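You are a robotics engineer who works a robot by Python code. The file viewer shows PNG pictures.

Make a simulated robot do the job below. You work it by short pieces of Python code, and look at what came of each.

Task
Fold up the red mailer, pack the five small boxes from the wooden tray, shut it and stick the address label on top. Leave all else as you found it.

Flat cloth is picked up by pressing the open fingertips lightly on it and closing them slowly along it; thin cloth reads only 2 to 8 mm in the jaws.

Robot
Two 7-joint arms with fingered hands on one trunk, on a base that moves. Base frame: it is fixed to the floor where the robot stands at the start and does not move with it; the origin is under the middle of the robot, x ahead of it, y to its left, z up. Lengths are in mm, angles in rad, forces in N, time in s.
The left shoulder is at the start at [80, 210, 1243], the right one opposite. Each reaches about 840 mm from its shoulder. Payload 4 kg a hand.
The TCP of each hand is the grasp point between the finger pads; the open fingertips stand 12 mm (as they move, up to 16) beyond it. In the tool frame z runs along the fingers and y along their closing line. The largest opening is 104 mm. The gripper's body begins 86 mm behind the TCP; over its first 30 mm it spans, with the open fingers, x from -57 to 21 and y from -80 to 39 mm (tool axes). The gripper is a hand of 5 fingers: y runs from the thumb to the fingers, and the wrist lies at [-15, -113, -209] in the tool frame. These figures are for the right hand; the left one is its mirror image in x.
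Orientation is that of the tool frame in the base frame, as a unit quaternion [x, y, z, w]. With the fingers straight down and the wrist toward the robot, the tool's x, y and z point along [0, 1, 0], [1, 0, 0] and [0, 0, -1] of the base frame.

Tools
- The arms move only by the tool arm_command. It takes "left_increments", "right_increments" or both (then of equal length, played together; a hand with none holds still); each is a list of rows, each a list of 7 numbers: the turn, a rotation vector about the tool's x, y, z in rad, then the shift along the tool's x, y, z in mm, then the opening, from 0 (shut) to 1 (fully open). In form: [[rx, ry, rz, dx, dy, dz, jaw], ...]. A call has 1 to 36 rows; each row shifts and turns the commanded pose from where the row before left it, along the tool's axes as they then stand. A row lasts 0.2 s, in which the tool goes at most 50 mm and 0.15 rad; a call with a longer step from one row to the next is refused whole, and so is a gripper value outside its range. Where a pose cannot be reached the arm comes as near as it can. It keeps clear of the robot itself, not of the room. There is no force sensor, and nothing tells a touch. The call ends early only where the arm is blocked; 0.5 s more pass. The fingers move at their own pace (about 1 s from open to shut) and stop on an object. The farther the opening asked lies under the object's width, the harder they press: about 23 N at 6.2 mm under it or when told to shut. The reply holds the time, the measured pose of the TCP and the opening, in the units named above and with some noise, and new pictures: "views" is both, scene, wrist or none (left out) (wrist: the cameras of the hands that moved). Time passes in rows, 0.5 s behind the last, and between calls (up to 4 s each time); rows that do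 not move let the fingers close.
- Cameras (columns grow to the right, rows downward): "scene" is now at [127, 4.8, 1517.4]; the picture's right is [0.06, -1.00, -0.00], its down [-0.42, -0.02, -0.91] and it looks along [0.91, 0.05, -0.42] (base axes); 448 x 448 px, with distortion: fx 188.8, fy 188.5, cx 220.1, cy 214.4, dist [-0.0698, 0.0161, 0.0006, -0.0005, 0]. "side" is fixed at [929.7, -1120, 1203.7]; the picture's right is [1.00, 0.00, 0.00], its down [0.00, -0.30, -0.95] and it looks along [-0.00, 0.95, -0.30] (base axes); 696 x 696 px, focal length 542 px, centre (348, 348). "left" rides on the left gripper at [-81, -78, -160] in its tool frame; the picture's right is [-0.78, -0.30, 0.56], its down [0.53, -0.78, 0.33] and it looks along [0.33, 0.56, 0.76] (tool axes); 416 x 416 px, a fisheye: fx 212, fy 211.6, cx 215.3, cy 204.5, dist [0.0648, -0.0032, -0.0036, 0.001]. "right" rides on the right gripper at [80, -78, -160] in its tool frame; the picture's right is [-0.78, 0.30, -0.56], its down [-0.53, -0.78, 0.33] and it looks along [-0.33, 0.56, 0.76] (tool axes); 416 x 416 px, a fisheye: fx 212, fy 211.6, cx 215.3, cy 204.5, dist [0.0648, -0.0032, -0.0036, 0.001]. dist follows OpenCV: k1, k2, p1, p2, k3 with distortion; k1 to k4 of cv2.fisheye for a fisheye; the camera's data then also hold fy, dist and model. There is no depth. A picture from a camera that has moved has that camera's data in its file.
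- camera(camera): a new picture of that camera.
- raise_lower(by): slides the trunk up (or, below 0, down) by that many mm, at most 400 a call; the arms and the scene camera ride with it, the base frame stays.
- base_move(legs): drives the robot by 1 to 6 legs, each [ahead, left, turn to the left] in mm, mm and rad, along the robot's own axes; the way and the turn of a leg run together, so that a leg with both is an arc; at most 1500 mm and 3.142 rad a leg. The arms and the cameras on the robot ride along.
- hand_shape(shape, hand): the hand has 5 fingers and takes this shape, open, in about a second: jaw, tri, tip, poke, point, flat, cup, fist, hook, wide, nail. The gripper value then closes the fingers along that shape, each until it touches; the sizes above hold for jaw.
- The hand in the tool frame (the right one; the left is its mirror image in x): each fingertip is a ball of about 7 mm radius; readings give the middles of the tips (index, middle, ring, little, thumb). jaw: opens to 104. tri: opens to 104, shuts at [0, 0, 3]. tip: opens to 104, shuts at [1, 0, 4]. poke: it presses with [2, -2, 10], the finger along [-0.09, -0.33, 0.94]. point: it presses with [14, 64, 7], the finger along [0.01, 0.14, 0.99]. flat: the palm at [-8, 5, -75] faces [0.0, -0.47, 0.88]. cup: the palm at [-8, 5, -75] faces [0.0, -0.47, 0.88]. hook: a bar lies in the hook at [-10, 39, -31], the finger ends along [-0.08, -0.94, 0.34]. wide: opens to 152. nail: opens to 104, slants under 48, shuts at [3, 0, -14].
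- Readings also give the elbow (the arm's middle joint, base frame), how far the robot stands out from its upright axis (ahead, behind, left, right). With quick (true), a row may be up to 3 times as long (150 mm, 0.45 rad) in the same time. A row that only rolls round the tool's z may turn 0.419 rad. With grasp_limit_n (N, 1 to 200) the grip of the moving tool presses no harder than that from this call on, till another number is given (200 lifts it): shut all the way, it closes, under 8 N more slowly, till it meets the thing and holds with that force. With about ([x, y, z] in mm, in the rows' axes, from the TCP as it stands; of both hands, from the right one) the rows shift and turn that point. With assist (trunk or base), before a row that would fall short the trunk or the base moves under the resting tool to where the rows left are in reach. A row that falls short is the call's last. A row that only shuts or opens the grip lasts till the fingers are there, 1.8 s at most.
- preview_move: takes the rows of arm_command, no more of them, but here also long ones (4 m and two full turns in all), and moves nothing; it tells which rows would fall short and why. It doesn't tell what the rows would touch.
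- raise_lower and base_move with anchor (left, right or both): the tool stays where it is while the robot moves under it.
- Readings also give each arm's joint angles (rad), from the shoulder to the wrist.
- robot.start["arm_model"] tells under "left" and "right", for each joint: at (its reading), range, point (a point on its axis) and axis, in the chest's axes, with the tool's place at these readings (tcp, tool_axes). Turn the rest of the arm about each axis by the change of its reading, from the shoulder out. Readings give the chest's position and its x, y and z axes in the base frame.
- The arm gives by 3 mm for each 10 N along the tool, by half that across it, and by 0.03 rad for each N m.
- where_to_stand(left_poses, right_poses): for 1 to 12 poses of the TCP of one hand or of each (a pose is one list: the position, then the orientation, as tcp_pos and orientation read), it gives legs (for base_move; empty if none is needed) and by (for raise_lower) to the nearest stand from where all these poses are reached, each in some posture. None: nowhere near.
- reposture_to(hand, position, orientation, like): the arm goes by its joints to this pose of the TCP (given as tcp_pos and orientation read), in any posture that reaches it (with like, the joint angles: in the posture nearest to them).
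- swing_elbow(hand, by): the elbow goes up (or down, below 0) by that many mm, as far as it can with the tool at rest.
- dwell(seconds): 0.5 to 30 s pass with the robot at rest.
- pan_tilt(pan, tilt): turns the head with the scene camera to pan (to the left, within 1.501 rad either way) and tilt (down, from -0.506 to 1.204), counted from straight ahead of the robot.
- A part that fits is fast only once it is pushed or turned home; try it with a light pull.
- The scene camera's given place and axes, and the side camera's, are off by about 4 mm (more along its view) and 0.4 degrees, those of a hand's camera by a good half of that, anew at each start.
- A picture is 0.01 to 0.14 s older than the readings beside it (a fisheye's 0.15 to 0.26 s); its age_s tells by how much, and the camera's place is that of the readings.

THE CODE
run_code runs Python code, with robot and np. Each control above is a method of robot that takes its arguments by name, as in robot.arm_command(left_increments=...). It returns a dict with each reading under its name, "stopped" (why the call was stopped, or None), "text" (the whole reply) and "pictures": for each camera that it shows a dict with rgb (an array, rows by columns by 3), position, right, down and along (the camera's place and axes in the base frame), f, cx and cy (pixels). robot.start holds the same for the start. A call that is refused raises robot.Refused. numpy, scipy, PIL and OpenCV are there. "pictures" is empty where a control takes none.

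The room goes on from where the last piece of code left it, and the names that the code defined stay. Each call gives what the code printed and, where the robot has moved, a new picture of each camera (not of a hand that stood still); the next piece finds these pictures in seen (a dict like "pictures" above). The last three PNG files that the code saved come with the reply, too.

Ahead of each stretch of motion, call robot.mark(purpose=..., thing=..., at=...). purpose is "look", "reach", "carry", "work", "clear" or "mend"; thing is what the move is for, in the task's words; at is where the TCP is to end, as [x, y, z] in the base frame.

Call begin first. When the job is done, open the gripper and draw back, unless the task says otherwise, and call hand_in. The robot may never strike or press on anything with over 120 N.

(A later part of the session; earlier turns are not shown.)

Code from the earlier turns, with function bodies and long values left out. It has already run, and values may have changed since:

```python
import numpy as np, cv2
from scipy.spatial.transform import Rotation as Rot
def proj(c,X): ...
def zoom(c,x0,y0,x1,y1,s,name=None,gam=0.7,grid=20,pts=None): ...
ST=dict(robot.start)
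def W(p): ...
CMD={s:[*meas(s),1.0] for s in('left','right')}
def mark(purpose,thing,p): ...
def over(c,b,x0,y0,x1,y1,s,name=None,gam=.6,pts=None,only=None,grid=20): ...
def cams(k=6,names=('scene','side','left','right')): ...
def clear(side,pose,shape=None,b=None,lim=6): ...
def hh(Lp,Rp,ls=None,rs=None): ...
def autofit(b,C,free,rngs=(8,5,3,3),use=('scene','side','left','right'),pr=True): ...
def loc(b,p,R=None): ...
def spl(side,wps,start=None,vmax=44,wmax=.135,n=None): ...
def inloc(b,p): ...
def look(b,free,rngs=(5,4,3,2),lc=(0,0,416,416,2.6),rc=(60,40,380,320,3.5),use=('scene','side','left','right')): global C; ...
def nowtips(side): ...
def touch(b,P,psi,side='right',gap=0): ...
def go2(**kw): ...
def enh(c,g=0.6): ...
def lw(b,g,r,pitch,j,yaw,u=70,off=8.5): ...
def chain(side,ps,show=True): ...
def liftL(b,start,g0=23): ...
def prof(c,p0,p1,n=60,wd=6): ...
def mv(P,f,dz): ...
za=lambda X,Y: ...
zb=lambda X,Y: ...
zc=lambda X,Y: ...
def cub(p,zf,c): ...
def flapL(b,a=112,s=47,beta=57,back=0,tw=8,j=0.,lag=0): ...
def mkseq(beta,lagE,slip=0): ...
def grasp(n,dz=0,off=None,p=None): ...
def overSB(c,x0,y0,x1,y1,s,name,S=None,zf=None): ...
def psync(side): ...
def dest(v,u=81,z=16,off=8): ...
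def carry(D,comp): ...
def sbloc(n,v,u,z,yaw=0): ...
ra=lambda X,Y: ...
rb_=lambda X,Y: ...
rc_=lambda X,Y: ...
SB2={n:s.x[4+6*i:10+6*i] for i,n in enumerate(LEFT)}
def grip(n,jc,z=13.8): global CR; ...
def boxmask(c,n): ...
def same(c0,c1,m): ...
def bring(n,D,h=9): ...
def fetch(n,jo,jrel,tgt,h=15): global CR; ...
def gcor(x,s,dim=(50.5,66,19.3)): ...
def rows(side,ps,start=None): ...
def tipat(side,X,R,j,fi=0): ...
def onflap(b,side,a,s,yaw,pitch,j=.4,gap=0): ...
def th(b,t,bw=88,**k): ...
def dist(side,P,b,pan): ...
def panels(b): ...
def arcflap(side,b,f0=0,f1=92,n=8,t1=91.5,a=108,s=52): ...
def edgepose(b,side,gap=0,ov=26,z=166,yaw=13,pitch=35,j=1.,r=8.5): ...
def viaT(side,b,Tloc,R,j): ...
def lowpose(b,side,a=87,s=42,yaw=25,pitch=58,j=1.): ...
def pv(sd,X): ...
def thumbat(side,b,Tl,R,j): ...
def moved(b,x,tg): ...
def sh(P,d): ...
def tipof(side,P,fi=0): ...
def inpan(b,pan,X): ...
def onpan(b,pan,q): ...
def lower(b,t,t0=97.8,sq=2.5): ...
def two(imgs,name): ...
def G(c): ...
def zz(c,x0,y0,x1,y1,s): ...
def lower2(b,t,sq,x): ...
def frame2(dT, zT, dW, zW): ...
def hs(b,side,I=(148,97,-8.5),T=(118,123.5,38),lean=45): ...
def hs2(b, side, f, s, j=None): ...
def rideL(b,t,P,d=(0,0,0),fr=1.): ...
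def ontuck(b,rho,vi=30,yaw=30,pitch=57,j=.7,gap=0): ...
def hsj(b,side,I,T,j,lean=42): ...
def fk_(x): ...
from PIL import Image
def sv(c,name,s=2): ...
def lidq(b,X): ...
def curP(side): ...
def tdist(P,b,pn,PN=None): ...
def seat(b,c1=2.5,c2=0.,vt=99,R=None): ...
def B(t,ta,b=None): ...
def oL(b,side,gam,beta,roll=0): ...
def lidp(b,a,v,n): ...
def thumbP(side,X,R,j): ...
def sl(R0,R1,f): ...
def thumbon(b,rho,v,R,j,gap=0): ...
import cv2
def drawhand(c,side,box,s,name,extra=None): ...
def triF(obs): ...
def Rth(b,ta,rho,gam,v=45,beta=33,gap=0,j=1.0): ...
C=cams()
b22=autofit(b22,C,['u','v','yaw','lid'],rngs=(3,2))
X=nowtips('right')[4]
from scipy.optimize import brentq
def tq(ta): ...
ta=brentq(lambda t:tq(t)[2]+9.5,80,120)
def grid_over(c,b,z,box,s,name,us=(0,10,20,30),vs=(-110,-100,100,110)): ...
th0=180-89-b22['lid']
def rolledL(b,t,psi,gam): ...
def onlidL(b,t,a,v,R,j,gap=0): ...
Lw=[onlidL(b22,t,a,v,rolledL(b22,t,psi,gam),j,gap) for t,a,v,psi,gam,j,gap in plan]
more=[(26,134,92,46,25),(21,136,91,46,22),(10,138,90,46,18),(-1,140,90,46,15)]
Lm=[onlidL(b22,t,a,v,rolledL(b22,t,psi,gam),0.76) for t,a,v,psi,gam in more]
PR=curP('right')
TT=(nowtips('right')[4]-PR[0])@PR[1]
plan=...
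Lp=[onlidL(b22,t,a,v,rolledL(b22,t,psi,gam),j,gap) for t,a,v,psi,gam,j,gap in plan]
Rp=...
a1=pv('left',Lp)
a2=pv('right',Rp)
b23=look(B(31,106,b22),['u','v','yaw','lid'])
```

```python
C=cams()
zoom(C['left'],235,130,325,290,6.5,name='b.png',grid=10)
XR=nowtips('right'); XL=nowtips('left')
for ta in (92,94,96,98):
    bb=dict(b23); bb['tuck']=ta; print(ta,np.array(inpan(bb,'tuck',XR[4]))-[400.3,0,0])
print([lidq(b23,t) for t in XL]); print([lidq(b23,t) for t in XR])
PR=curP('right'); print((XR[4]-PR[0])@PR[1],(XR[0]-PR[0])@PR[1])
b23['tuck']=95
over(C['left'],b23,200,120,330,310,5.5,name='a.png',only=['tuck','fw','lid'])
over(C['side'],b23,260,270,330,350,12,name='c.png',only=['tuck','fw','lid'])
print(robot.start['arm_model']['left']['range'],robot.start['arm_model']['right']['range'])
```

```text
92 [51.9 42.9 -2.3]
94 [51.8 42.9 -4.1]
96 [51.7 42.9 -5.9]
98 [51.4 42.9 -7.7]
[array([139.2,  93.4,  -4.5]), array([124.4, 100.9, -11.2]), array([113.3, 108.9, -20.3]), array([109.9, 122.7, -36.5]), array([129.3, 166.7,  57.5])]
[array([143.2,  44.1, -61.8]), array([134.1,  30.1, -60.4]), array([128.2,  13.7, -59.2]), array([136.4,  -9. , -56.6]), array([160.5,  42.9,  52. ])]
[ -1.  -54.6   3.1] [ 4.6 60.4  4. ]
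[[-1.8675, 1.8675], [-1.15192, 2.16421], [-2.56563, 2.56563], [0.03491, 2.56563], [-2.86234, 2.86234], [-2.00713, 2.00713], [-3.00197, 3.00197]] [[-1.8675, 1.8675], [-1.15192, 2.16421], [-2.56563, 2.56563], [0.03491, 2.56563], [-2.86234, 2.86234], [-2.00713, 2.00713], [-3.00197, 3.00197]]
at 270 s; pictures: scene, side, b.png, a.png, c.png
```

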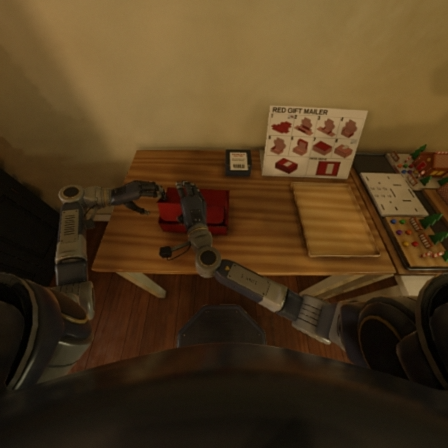

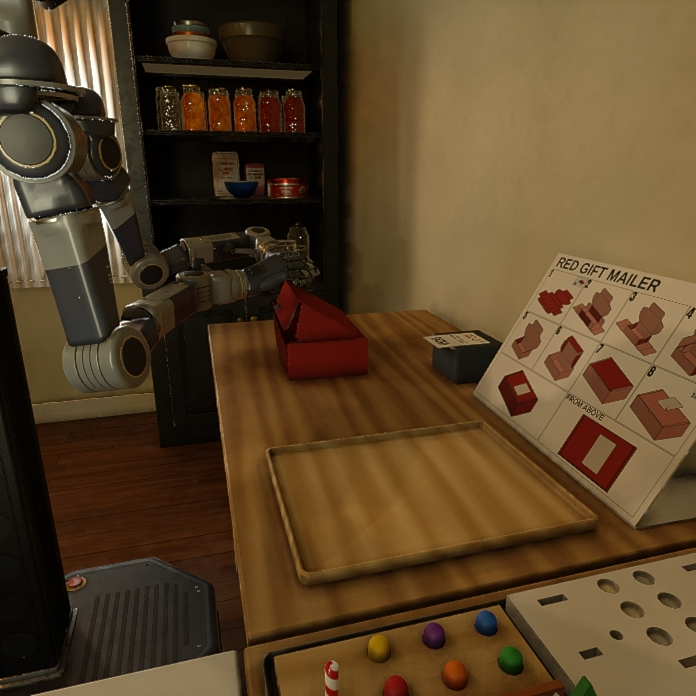

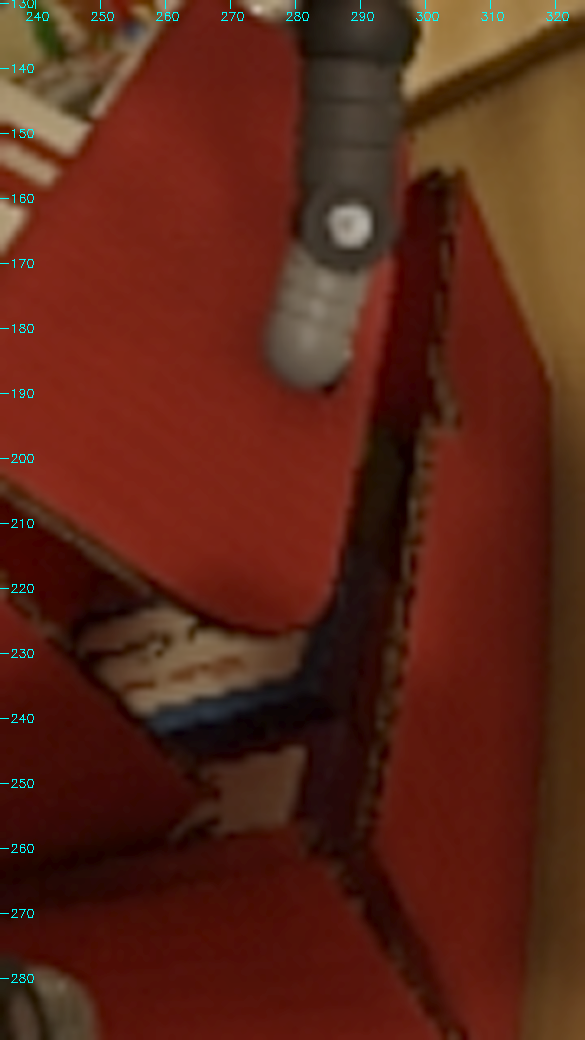

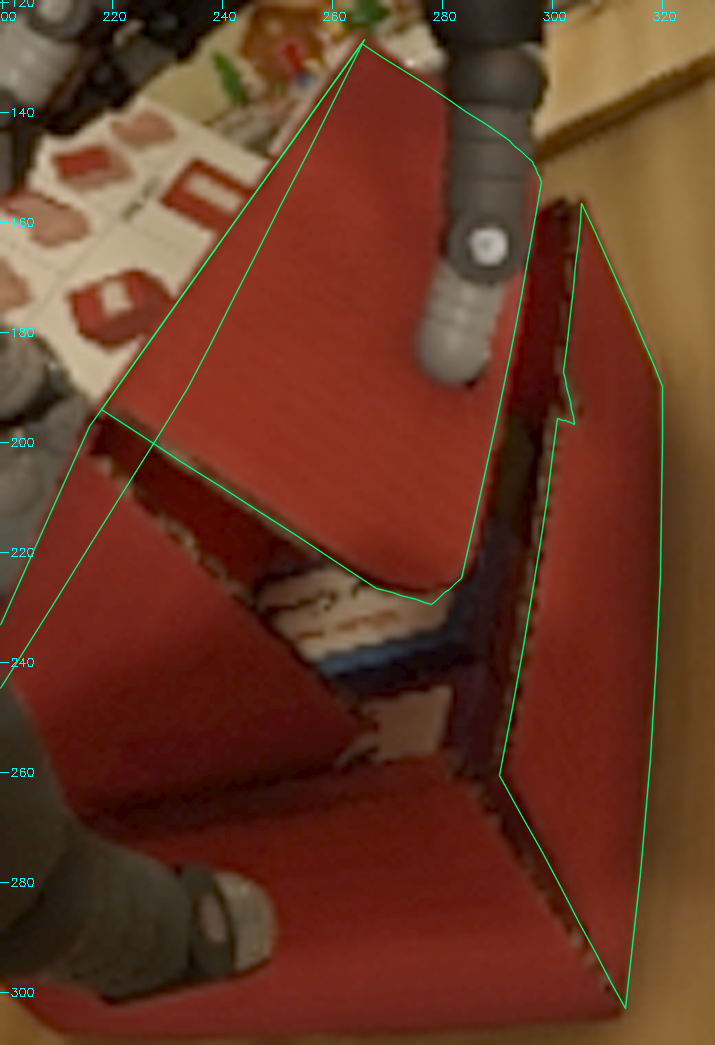

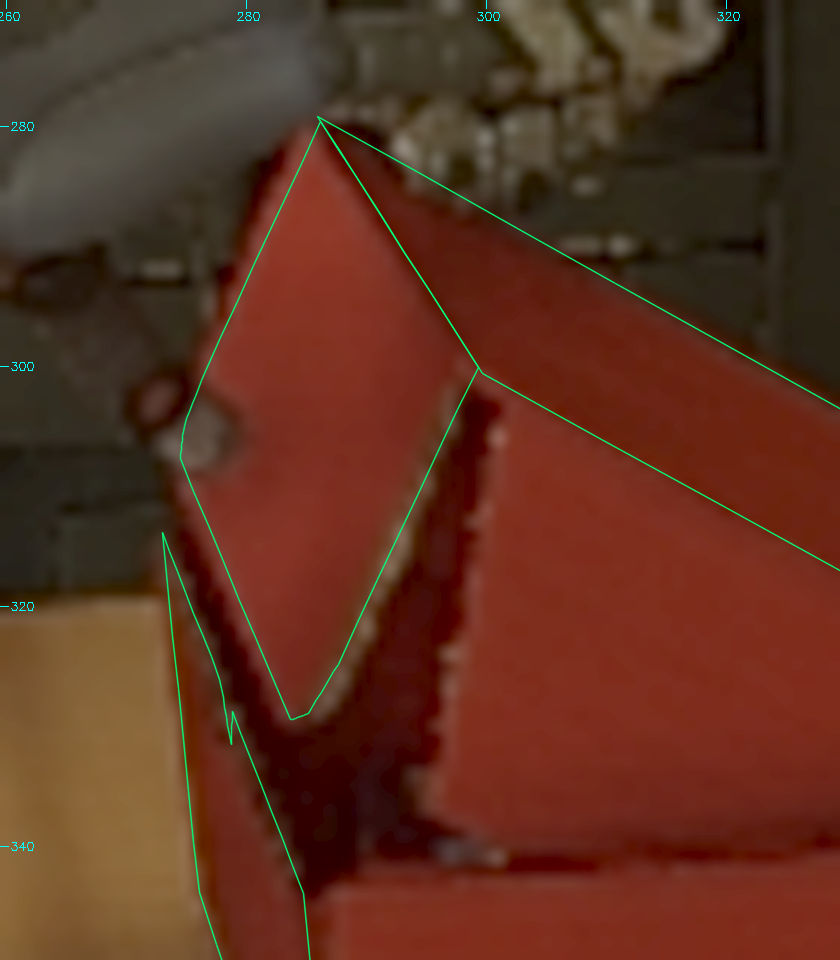

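```python
psync('left'); psync('right')
t0=180-89-b23['lid']; print(t0)
PL=tuple(CMD['left']); PR=tuple(CMD['right'])
TT=(XR[4]-PR[0])@PR[1]
def Rth2(b,t,ta,rho,v,roll,j=1.0):
    bb=B(t,ta,b); ax=Rot.from_euler('z',b['yaw'],degrees=True).apply([np.cos(np.radians(41)),0,-np.sin(np.radians(41))])
    R=Rot.from_rotvec(ax*np.radians(roll)).as_matrix()@PR[1]
    X=np.array(onpan(bb,'tuck',(400.3+rho,v,-5)))
    return (X-R@TT,R,j)
def rideL2(b,t,P0,t0):
    # index tip rides on the lid, hand turns by a third of the lid's turn
    X=tipof('left',P0,0); q=lidq(B(t0,95,b),X); X2=lidp(B(t,95,b),*q)
    ax=Rot.from_euler('z',b['yaw'],degrees=True).apply([0,1,0])
    R=Rot.from_rotvec(ax*np.radians((t-t0)*0.33)).as_matrix()@P0[1]
    return tipat('left',X2,R,P0[2],0)
plan=[(30.4,96,49.5,47,2),(29.4,99,47.5,53,5),(28.4,102.5,46,59,8),(27.5,105.5,45,63,10)]
Lp=[rideL2(b23,p[0],PL,t0) for p in plan]; Rp=[Rth2(b23,*p) for p in plan]
for l,r_ in zip(Lp,Rp): print(l[0]-PL[0],inloc(b23,r_[0]+r_[1]@TT),lidq(b23,tipof('right',r_,0)))
print(inloc(b23,XR[4]))
hh(Lp,Rp)
a1=pv('left',Lp); a2=pv('right',Rp); print(a1,a2)
assert 'every row' in a1 and 'every row' in a2
mark('work','tuck flap of the red mailer',Rp[-1][0])
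go2(L=Lp,R=Rp)
b24=look(B(27.5,103,b23),['u','v','yaw','lid'])
print({k:round(b24[k],1) for k in ['u','v','yaw','lid','tuck']})
XR=nowtips('right')
def tq(ta,b): 
    bb=dict(b); bb['tuck']=ta; return np.array(inpan(bb,'tuck',XR[4]))-[400.3,0,0]
b24['tuck']=brentq(lambda t:tq(t,b24)[2]+5,70,125); print(b24['tuck'],tq(b24['tuck'],b24))
over(C['left'],b24,200,120,330,310,5.5,name='a.png',only=['tuck','fw','lid'])
over(C['side'],b24,260,270,380,385,9,name='c.png',only=['tuck','fw','lid','oR'])
over(C['right'],b24,40,130,340,400,3.6,name='b.png',only=['tuck','fw','lid'])
```

```text
31.49276625613205
[-1.3  0.1 -2.3] [  1.6  47.  116.4] [143.6  45.4 -59.5]
[-2.4  0.2 -4.4] [  4.   53.  114.3] [140.5  45.5 -58.6]
[-3.4  0.2 -6.5] [  6.5  59.  111.7] [137.1  45.6 -57.2]
[-4.4  0.3 -8.4] [  8.5  63.  109.4] [134.3  45.6 -55.7]
[  0.6  42.9 118. ]
hand-hand (50, 3, 'f0tip', 'thtip')
every row is in reach every row is in reach
t 271.1
left p [169.8  95.6 119.6] err [-1.8  0.8 -0.3] rot [-0.4 -0.1 -0.3] w 81.3 jaw q [1.04, 0.609, -0.775, 1.15, 1.719, -1.63, -1.513] el [-163.  215.  187.]
right p [173.1  11.8 151.2] err [ 1.4  0.3 -0.3] rot [-0.   0.2  0.4] w 107.8 wide q [-0.155, 0.305, -1.1, 1.395, -1.391, -1.009, 2.145] el [-150. -357.  152.]
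{'u': '135.0±0.2', 'v': '-30.6±0.3', 'yaw': '-4.5±0.2', 'lid': '65.8±0.1'} {'scene': 205, 'side': 169, 'left': 138, 'right': 69} med 0.32
{'u': 135.0, 'v': -30.6, 'yaw': -4.5, 'lid': 65.8, 'tuck': 103}
94.35563958475446 [42.1 56.1 -5. ]
at 271 s; pictures: scene, right, left, side, a.png, c.png, b.png
```

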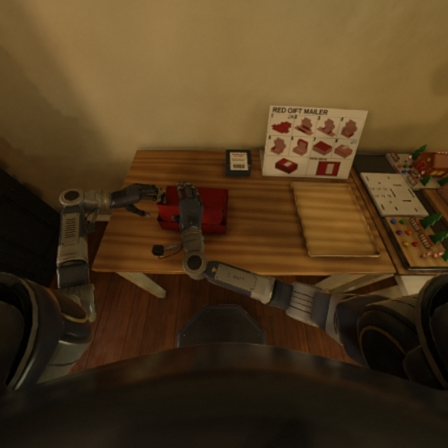

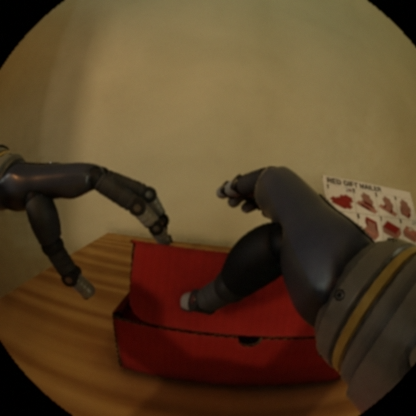

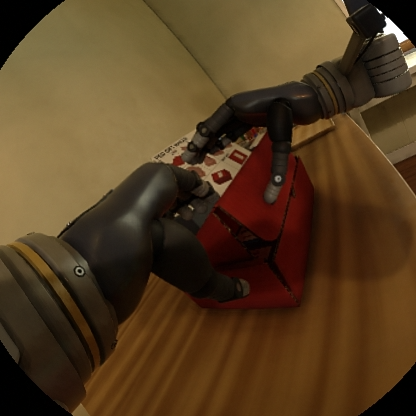

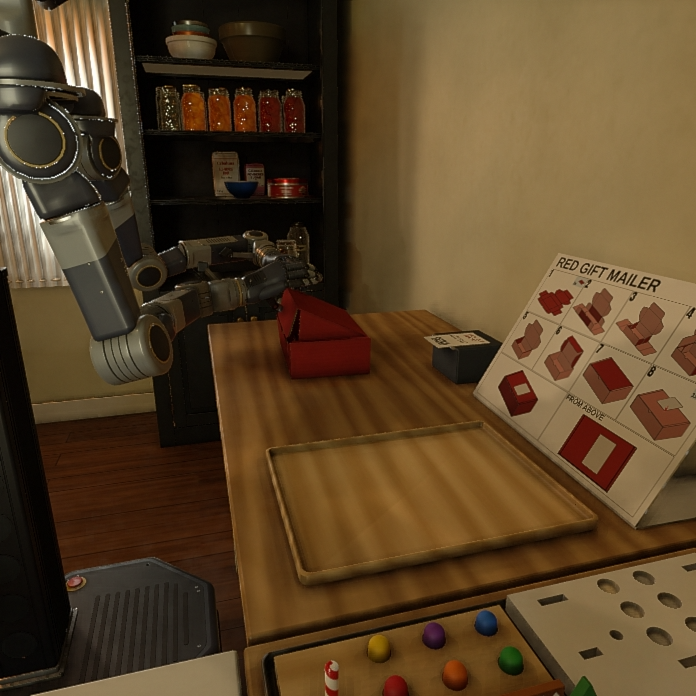

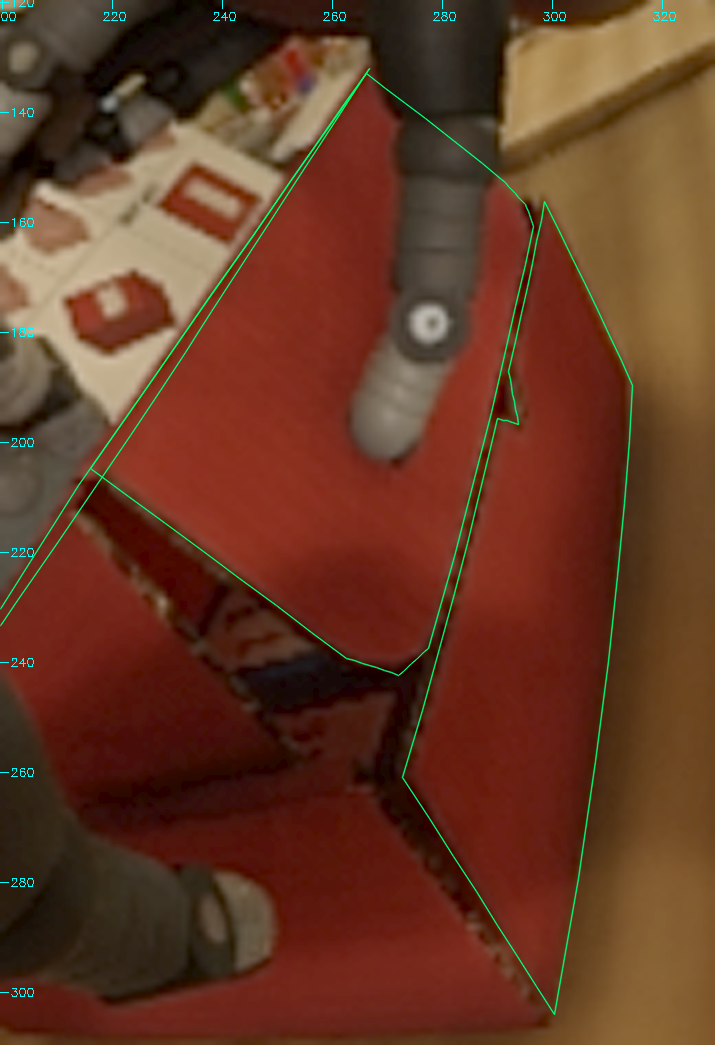

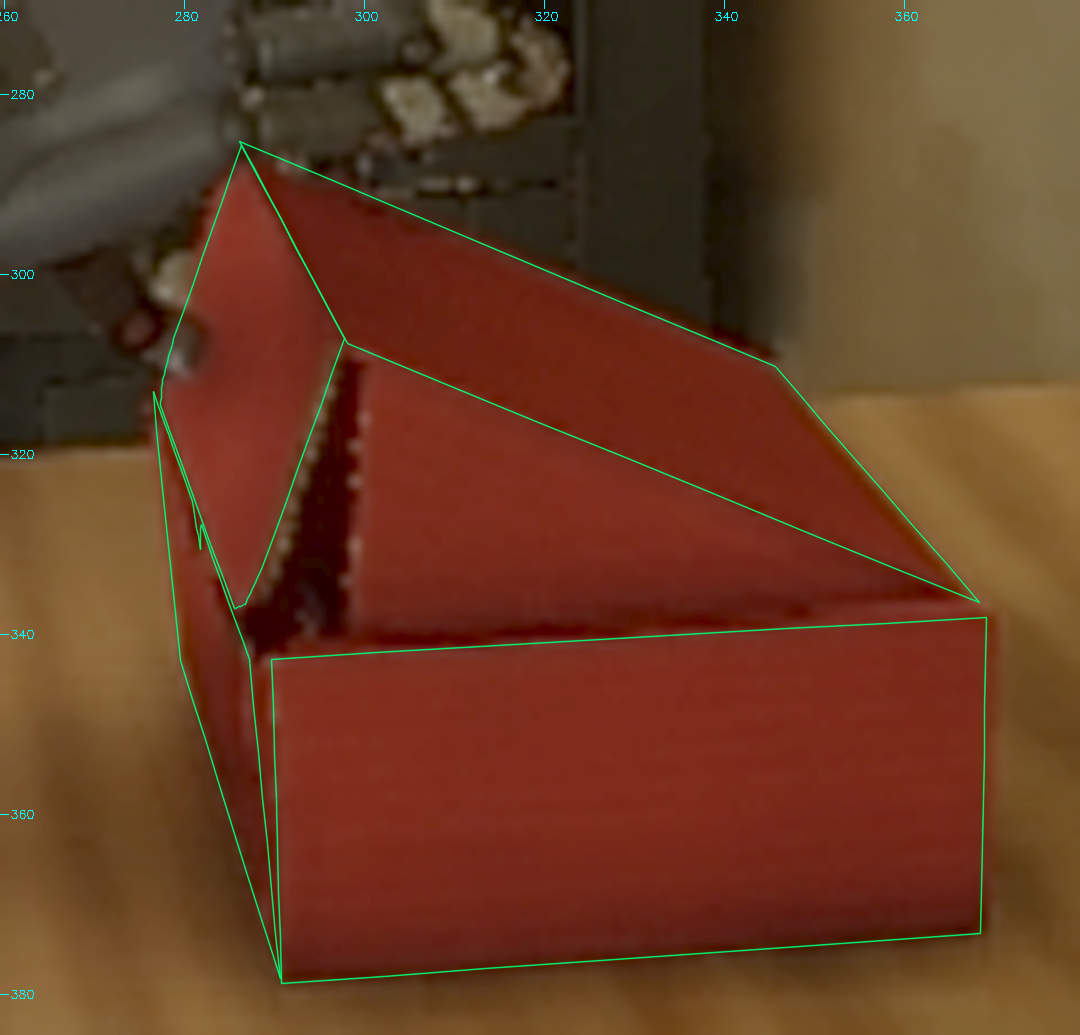

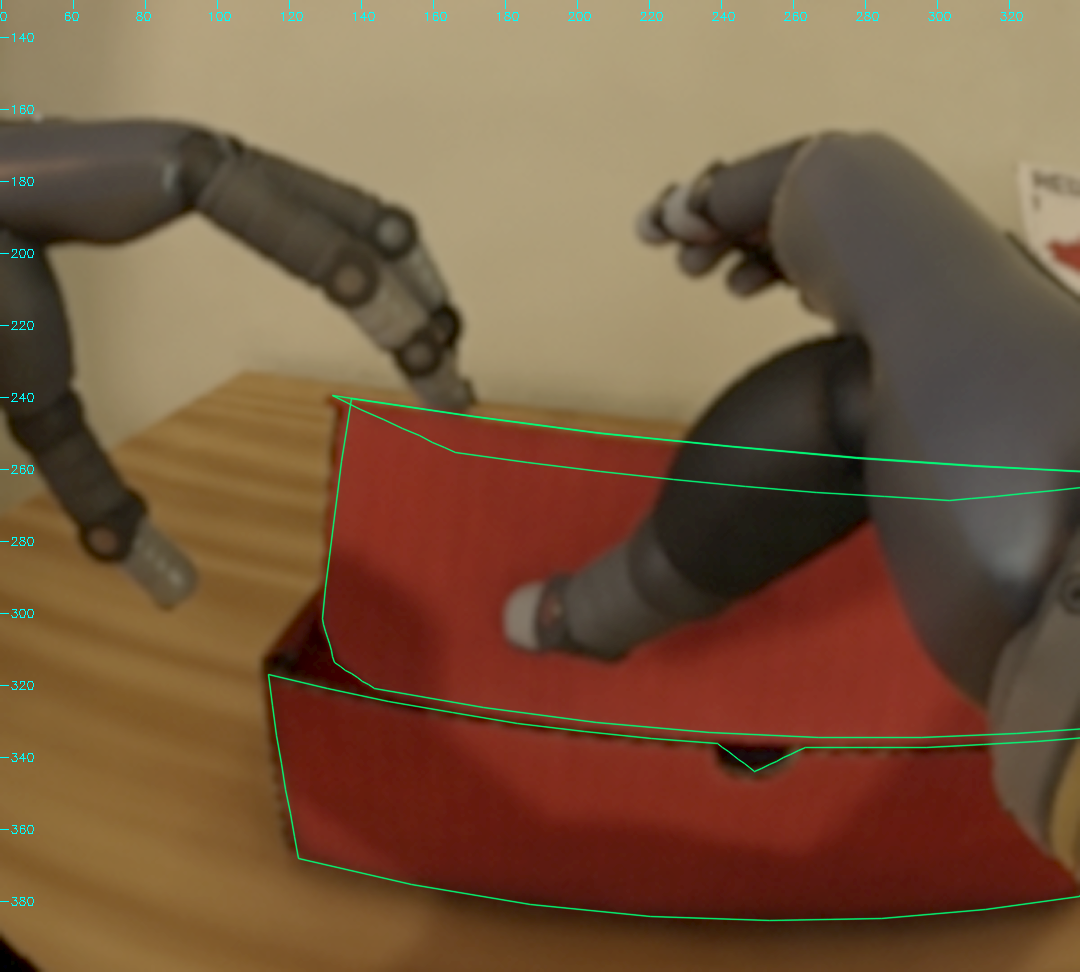

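```python
psync('left'); psync('right')
PL=tuple(CMD['left']); PR=tuple(CMD['right'])
def frm(y,z):
    y=np.array(y,float); y/=np.linalg.norm(y); z=np.array(z,float); z-=y*(z@y); z/=np.linalg.norm(z); return np.c_[np.cross(y,z),y,z]
Rb=Rot.from_euler('z',b24['yaw'],degrees=True).as_matrix()
print(np.round(Rb.T@PL[1],2).tolist(), inloc(b24,tipof('left',PL,0)), inloc(b24,tipof('left',PL,4)))
np.set_printoptions(precision=2)
for y,z in [((0.35,-0.86,0.37),(0.1,-0.35,-0.93)),((0.45,-0.8,0.4),(0.1,-0.38,-0.92))]:
    RB=Rb@frm(y,z)
    Lw=[tipat('left',np.array(loc(b24,(85,88,148))),sl(PL[1],RB,0.3),0.8,0),
        tipat('left',np.array(loc(b24,(170,78,112))),sl(PL[1],RB,0.8),0.85,0),
        tipat('left',np.array(loc(b24,(186,74,66))),RB,0.85,0)]
    Lp=spl('left',Lw)
    print(len(Lp),[inloc(b24,tipof('left',Lp[-1],i)) for i in range(5)],Lp[-1][0]+RB@np.array([15,-113,-209]))
    for P in Lp: print(inloc(b24,tipof('left',P,0)),clear('left',P,'jaw',b24,lim=14))
    hh(Lp,[PR]*len(Lp)); print(pv('left',Lp))
np.set_printoptions(precision=1)
```

```text
[[0.93, 0.31, 0.2], [0.37, -0.73, -0.57], [-0.03, 0.61, -0.79]] [ 34.3  90.8 145.3] [ 10.6 161.6  89. ]
5 [array([186.,  74.,  66.]), array([202.18,  79.21,  64.87]), array([217.25,  86.11,  67.74]), array([229.19,  99.4 ,  81.96]), array([155.59, 164.71,  28.59])] [284.34 256.95 201.53]
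[ 72.38  88.92 148.42] {}
[110.44  85.95 143.77] {}
[146.41  81.97 129.72] {}
[175.24  76.99 103.72] {}
[186.  74.  66.] {'bw': ('f0d', 10), 'lid': ('f0d', 10)}
hand-hand (51, 0, 'f0d', 'f0tip')
every row is in reach
5 [array([186.,  74.,  66.]), array([201.51,  80.76,  63.99]), array([215.87,  89.29,  65.92]), array([226.83, 104.49,  78.97]), array([145.14, 158.99,  25.24])] [266.02 258.2  192.19]
[ 72.87  88.89 148.33] {}
[111.27  85.83 143.68] {}
[147.24  81.81 129.33] {}
[175.58  76.9  102.98] {}
[186.  74.  66.] {'bw': ('f0d', 10), 'lid': ('f0d', 10)}
hand-hand (51, 0, 'f0d', 'f0tip')
every row is in reach
at 271 s; pictures: scene, side
```

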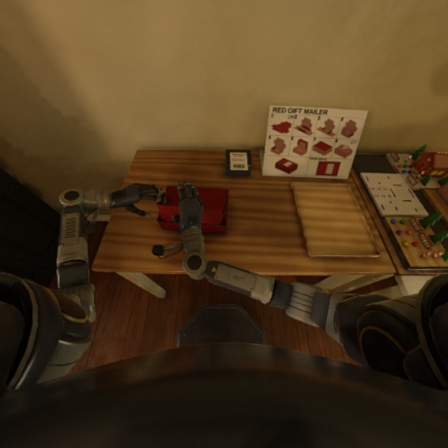

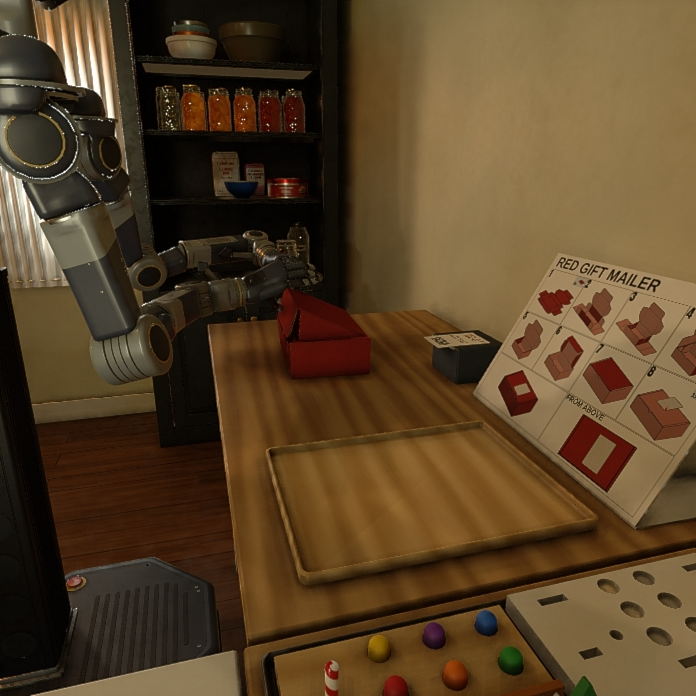

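```python
RB=Rb@frm((0.35,-0.86,0.37),(0.1,-0.35,-0.93))
Lw=[tipat('left',np.array(loc(b24,(85,88,148))),sl(PL[1],RB,0.3),0.8,0),
    tipat('left',np.array(loc(b24,(170,78,112))),sl(PL[1],RB,0.8),0.85,0),
    tipat('left',np.array(loc(b24,(186,72,72))),RB,0.85,0)]
Lp=spl('left',Lw,n=6)+[tipat('left',np.array(loc(b24,(178,70,64))),RB,0.85,0),tipat('left',np.array(loc(b24,(174,70,64))),RB,0.85,0)]
Lp+=[Lp[-1]]*2
for P in Lp[:8]: print(inloc(b24,tipof('left',P,0)),clear('left',P,'jaw',b24,lim=9))
def Rsh(d): return (PR[0]+Rb@np.array(d,float),PR[1],PR[2])
Rp=[Rsh((0,0,0.7)),Rsh((0.3,0,1.4))]+[Rsh((0.6,0,2))]*5+[Rsh((3,0,1.5)),Rsh((6.5,0,0.5)),Rsh((9.5,0,-1))]
a1=pv('left',Lp); a2=pv('right',Rp); print(a1,a2)
assert 'every row' in a1 and 'every row' in a2
mark('work','tuck flap of the red mailer',Rp[-1][0])
go2(L=Lp,R=Rp)
b25=look(B(25.2,104,b24),['u','v','yaw','lid'])
print({k:round(b25[k],1) for k in ['u','v','yaw','lid','tuck']})
XR=nowtips('right'); print(inloc(b25,nowtips('left')[0]))
b25['tuck']=brentq(lambda t:tq(t,b25)[2]+5,70,125); print(b25['tuck'],tq(b25['tuck'],b25))
over(C['left'],b25,200,120,400,340,4.5,name='a.png',only=['tuck','fw','lid'])
over(C['side'],b25,260,270,380,385,9,name='c.png',only=['tuck','fw','lid','oR'])
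over(C['right'],b25,40,130,340,400,3.6,name='b.png',only=['tuck','fw','lid'])
```

```text
[ 65.   89.4 148.4] {}
[ 96.   87.2 146.8] {}
[126.1  84.7 138.7] {}
[154.2  81.2 124.8] {}
[176.3  76.3 102.3] {}
[186.  72.  72.] {}
[178.  70.  64.] {'bw': ('f0d', 2), 'lid': ('f0d', 2)}
[174.  70.  64.] {'bw': ('f0d', -2), 'lid': ('f0d', -2)}
every row is in reach every row is in reach
t 273.6
left p [310.2  71.6  51.7] err [ 5.1 -1.8  3.8] rot [-0.5  0.5 -0.5] w 88.0 jaw q [0.471, 1.03, -0.737, 0.325, 1.707, -1.389, -1.768] el [-14. 195. 274.]
right p [181.8  10.2 152.2] err [-0.8 -0.8  2. ] rot [-0.1 -0.1  0.4] w 107.3 wide q [-0.157, 0.323, -1.093, 1.379, -1.384, -0.998, 2.152] el [-143. -354.  153.]
{'u': '142.5±0.2', 'v': '-29.0±0.3', 'yaw': '-6.3±0.1', 'lid': '64.8±0.1'} {'scene': 204, 'side': 150, 'left': 147, 'right': 65} med 0.3
{'u': 142.5, 'v': -29.0, 'yaw': -6.3, 'lid': 64.8, 'tuck': 104}
[165.2  71.4  64. ]
96.08671105086931 [46.8 54.1 -5. ]
at 274 s; pictures: scene, right, left, side, a.png, c.png, b.png
```

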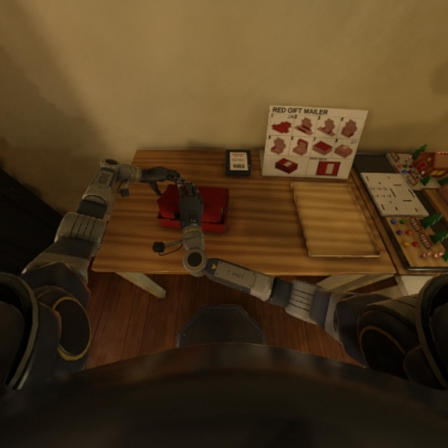

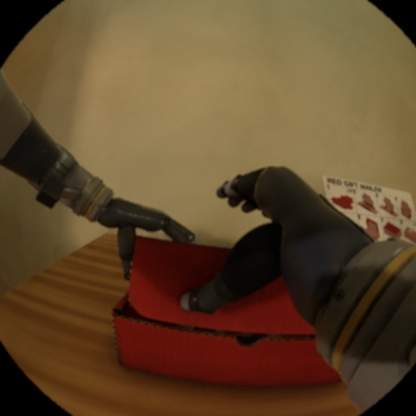

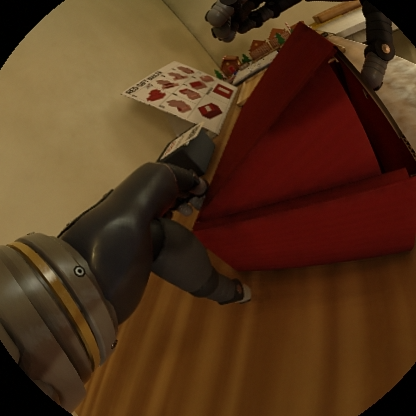

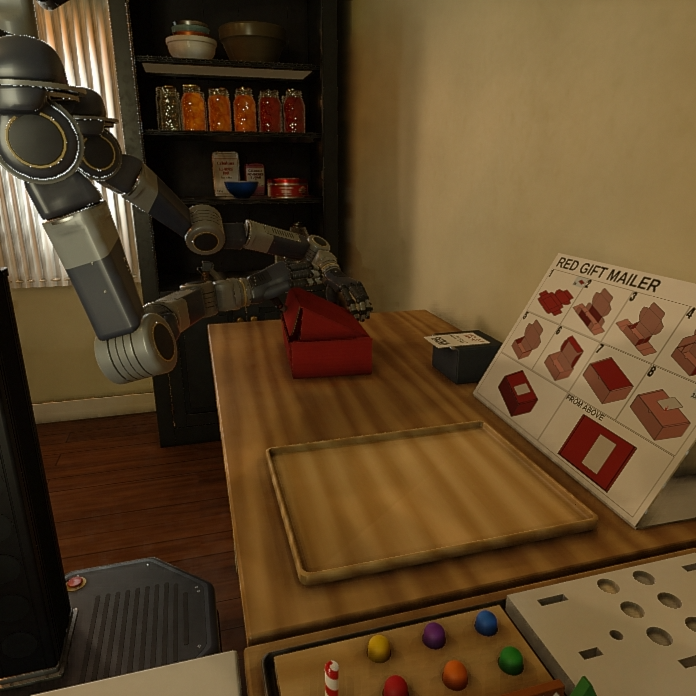

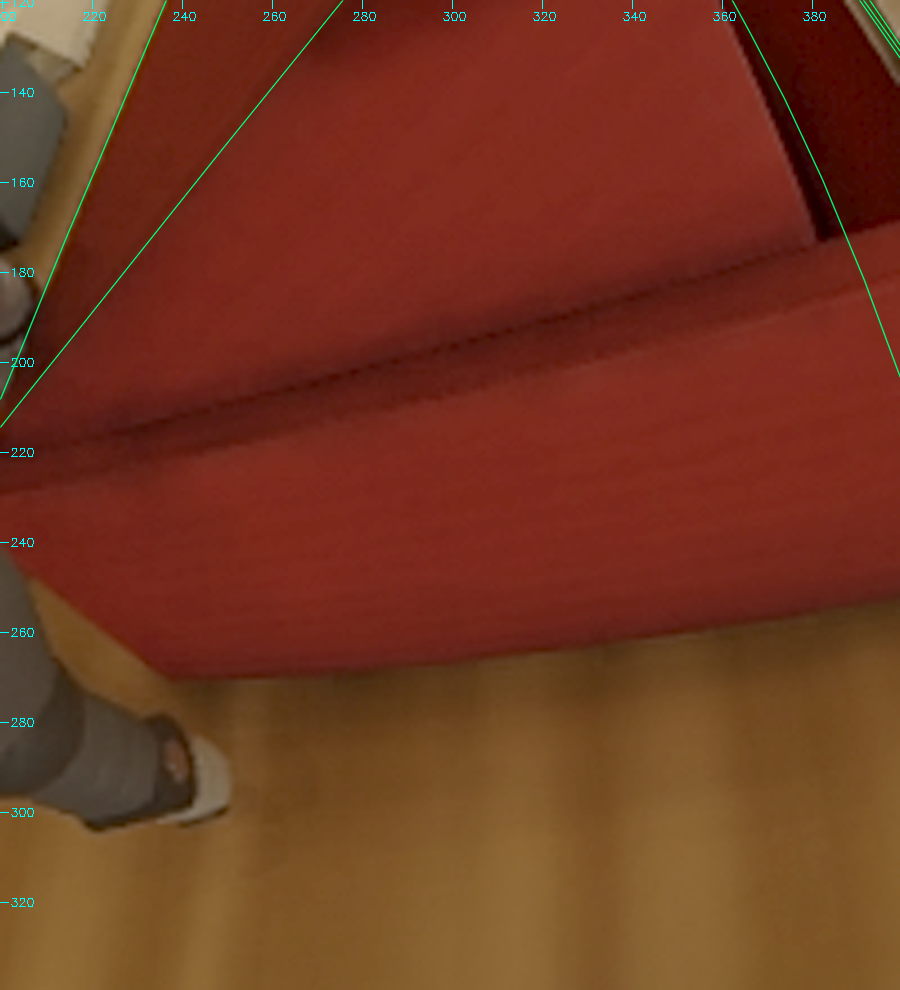

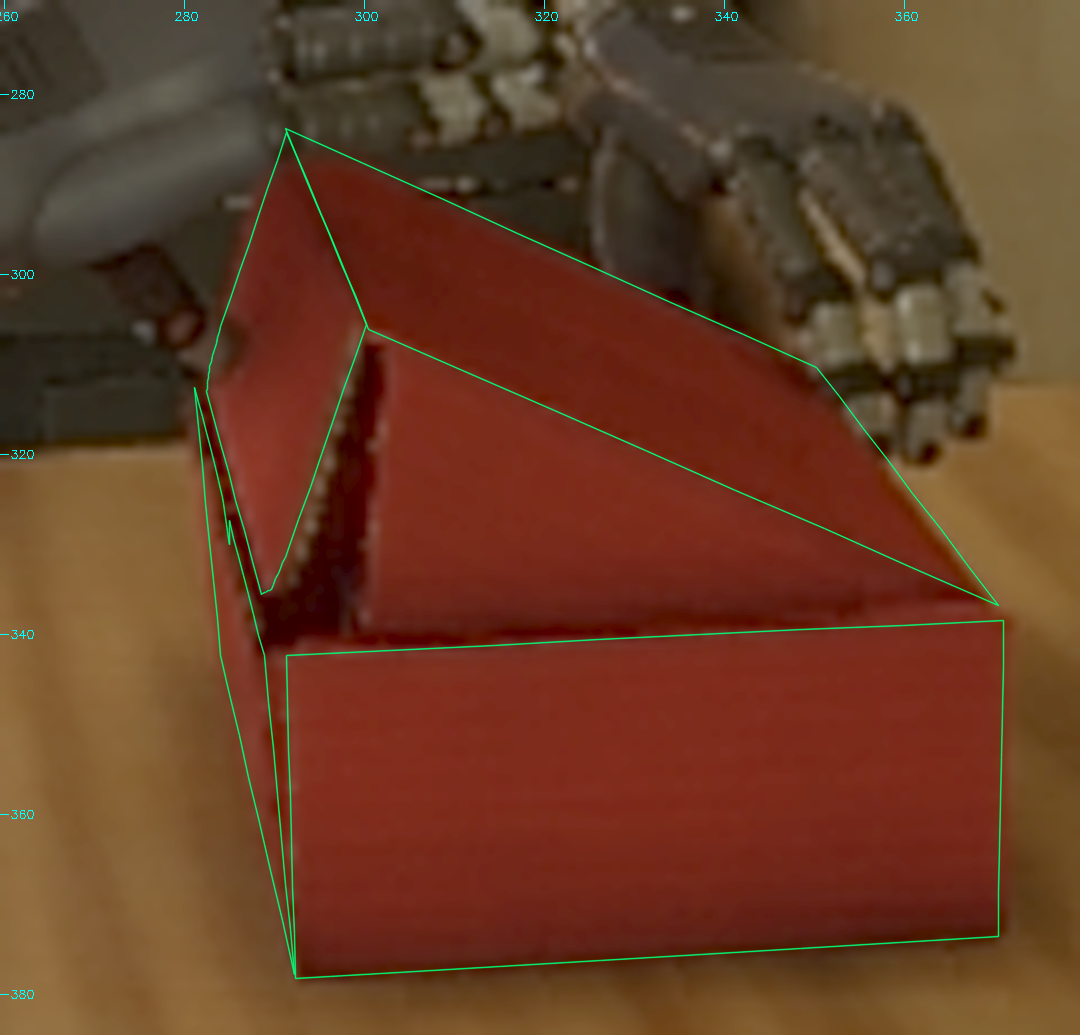

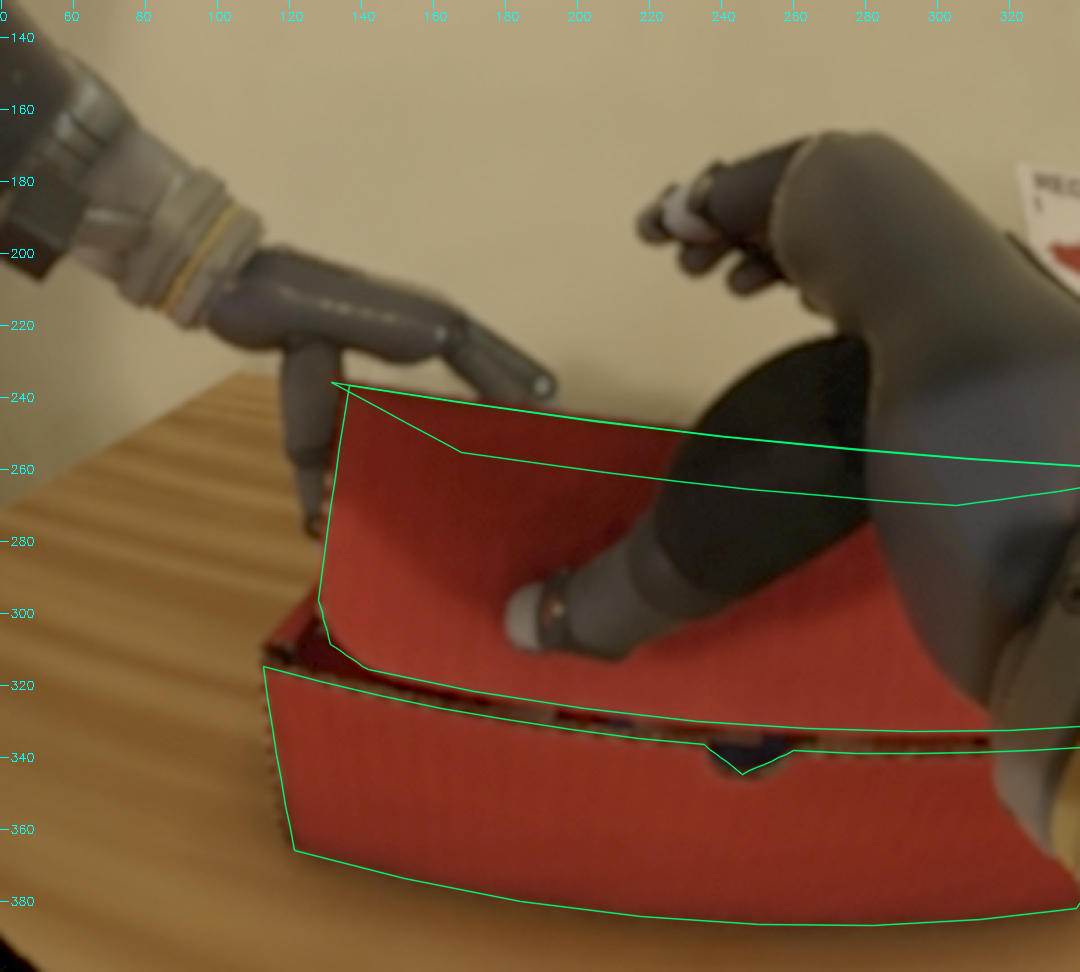

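```python
psync('left'); psync('right')
PL=tuple(CMD['left']); PR=tuple(CMD['right'])
Rb=Rot.from_euler('z',b25['yaw'],degrees=True).as_matrix()
def Lsh(d): return (PL[0]+Rb@np.array(d,float),PL[1],PL[2])
Lp=[Lsh((-2.5,0,0)),Lsh((-5,0,0))]+[Lsh((-5,0,0))]*3
Rp=[Rsh((2.5,0,-0.5)),Rsh((5,0,-1.5)),Rsh((5.5,0,-5)),Rsh((5,0,-9)),Rsh((4.5,0,-13))]
print(inloc(b25,XR[4]))
mark('work','tuck flap of the red mailer',Rp[-1][0])
go2(L=Lp,R=Rp)
b26=look(B(22,104,b25),['u','v','yaw','lid'])
print({k:round(b26[k],1) for k in ['u','v','yaw','lid','tuck']})
XR=nowtips('right'); print(inloc(b26,nowtips('left')[0]),inloc(b26,XR[4]))
b26['tuck']=brentq(lambda t:tq(t,b26)[2]+5,70,135); print(b26['tuck'],tq(b26['tuck'],b26))
over(C['left'],b26,200,0,416,300,3.4,name='a.png',only=['tuck','fw','lid'])
over(C['side'],b26,260,270,380,385,9,name='c.png',only=['tuck','fw','lid','oR'])
zoom(C['right'],90,200,340,400,4.3,name='b.png')
```

```text
[  0.3  54.1 107. ]
t 275.1
left p [304.5  73.4  51.4] err [-0.7  1.3 -0.3] rot [-0.5  0.5 -0.5] w 87.6 jaw q [0.496, 1.009, -0.744, 0.377, 1.696, -1.389, -1.744] el [-23. 199. 270.]
right p [188.   11.1 136.7] err [ 1.7  1.3 -2.5] rot [0.1 0.  0.5] w 108.4 wide q [-0.166, 0.335, -1.093, 1.321, -1.403, -0.997, 2.211] el [-140. -354.  155.]
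{'u': '136.9±0.2', 'v': '-29.5±0.4', 'yaw': '-5.3±0.2', 'lid': '64.5±0.2'} {'scene': 219, 'side': 139, 'left': 130, 'right': 58} med 0.43
{'u': 136.9, 'v': -29.5, 'yaw': -5.3, 'lid': 64.5, 'tuck': 104}
[167.1  70.5  64. ] [12.1 56.  96. ]
111.92522383834486 [54.3 56.  -5. ]
at 275 s; pictures: scene, right, left, side, a.png, c.png, b.png
```

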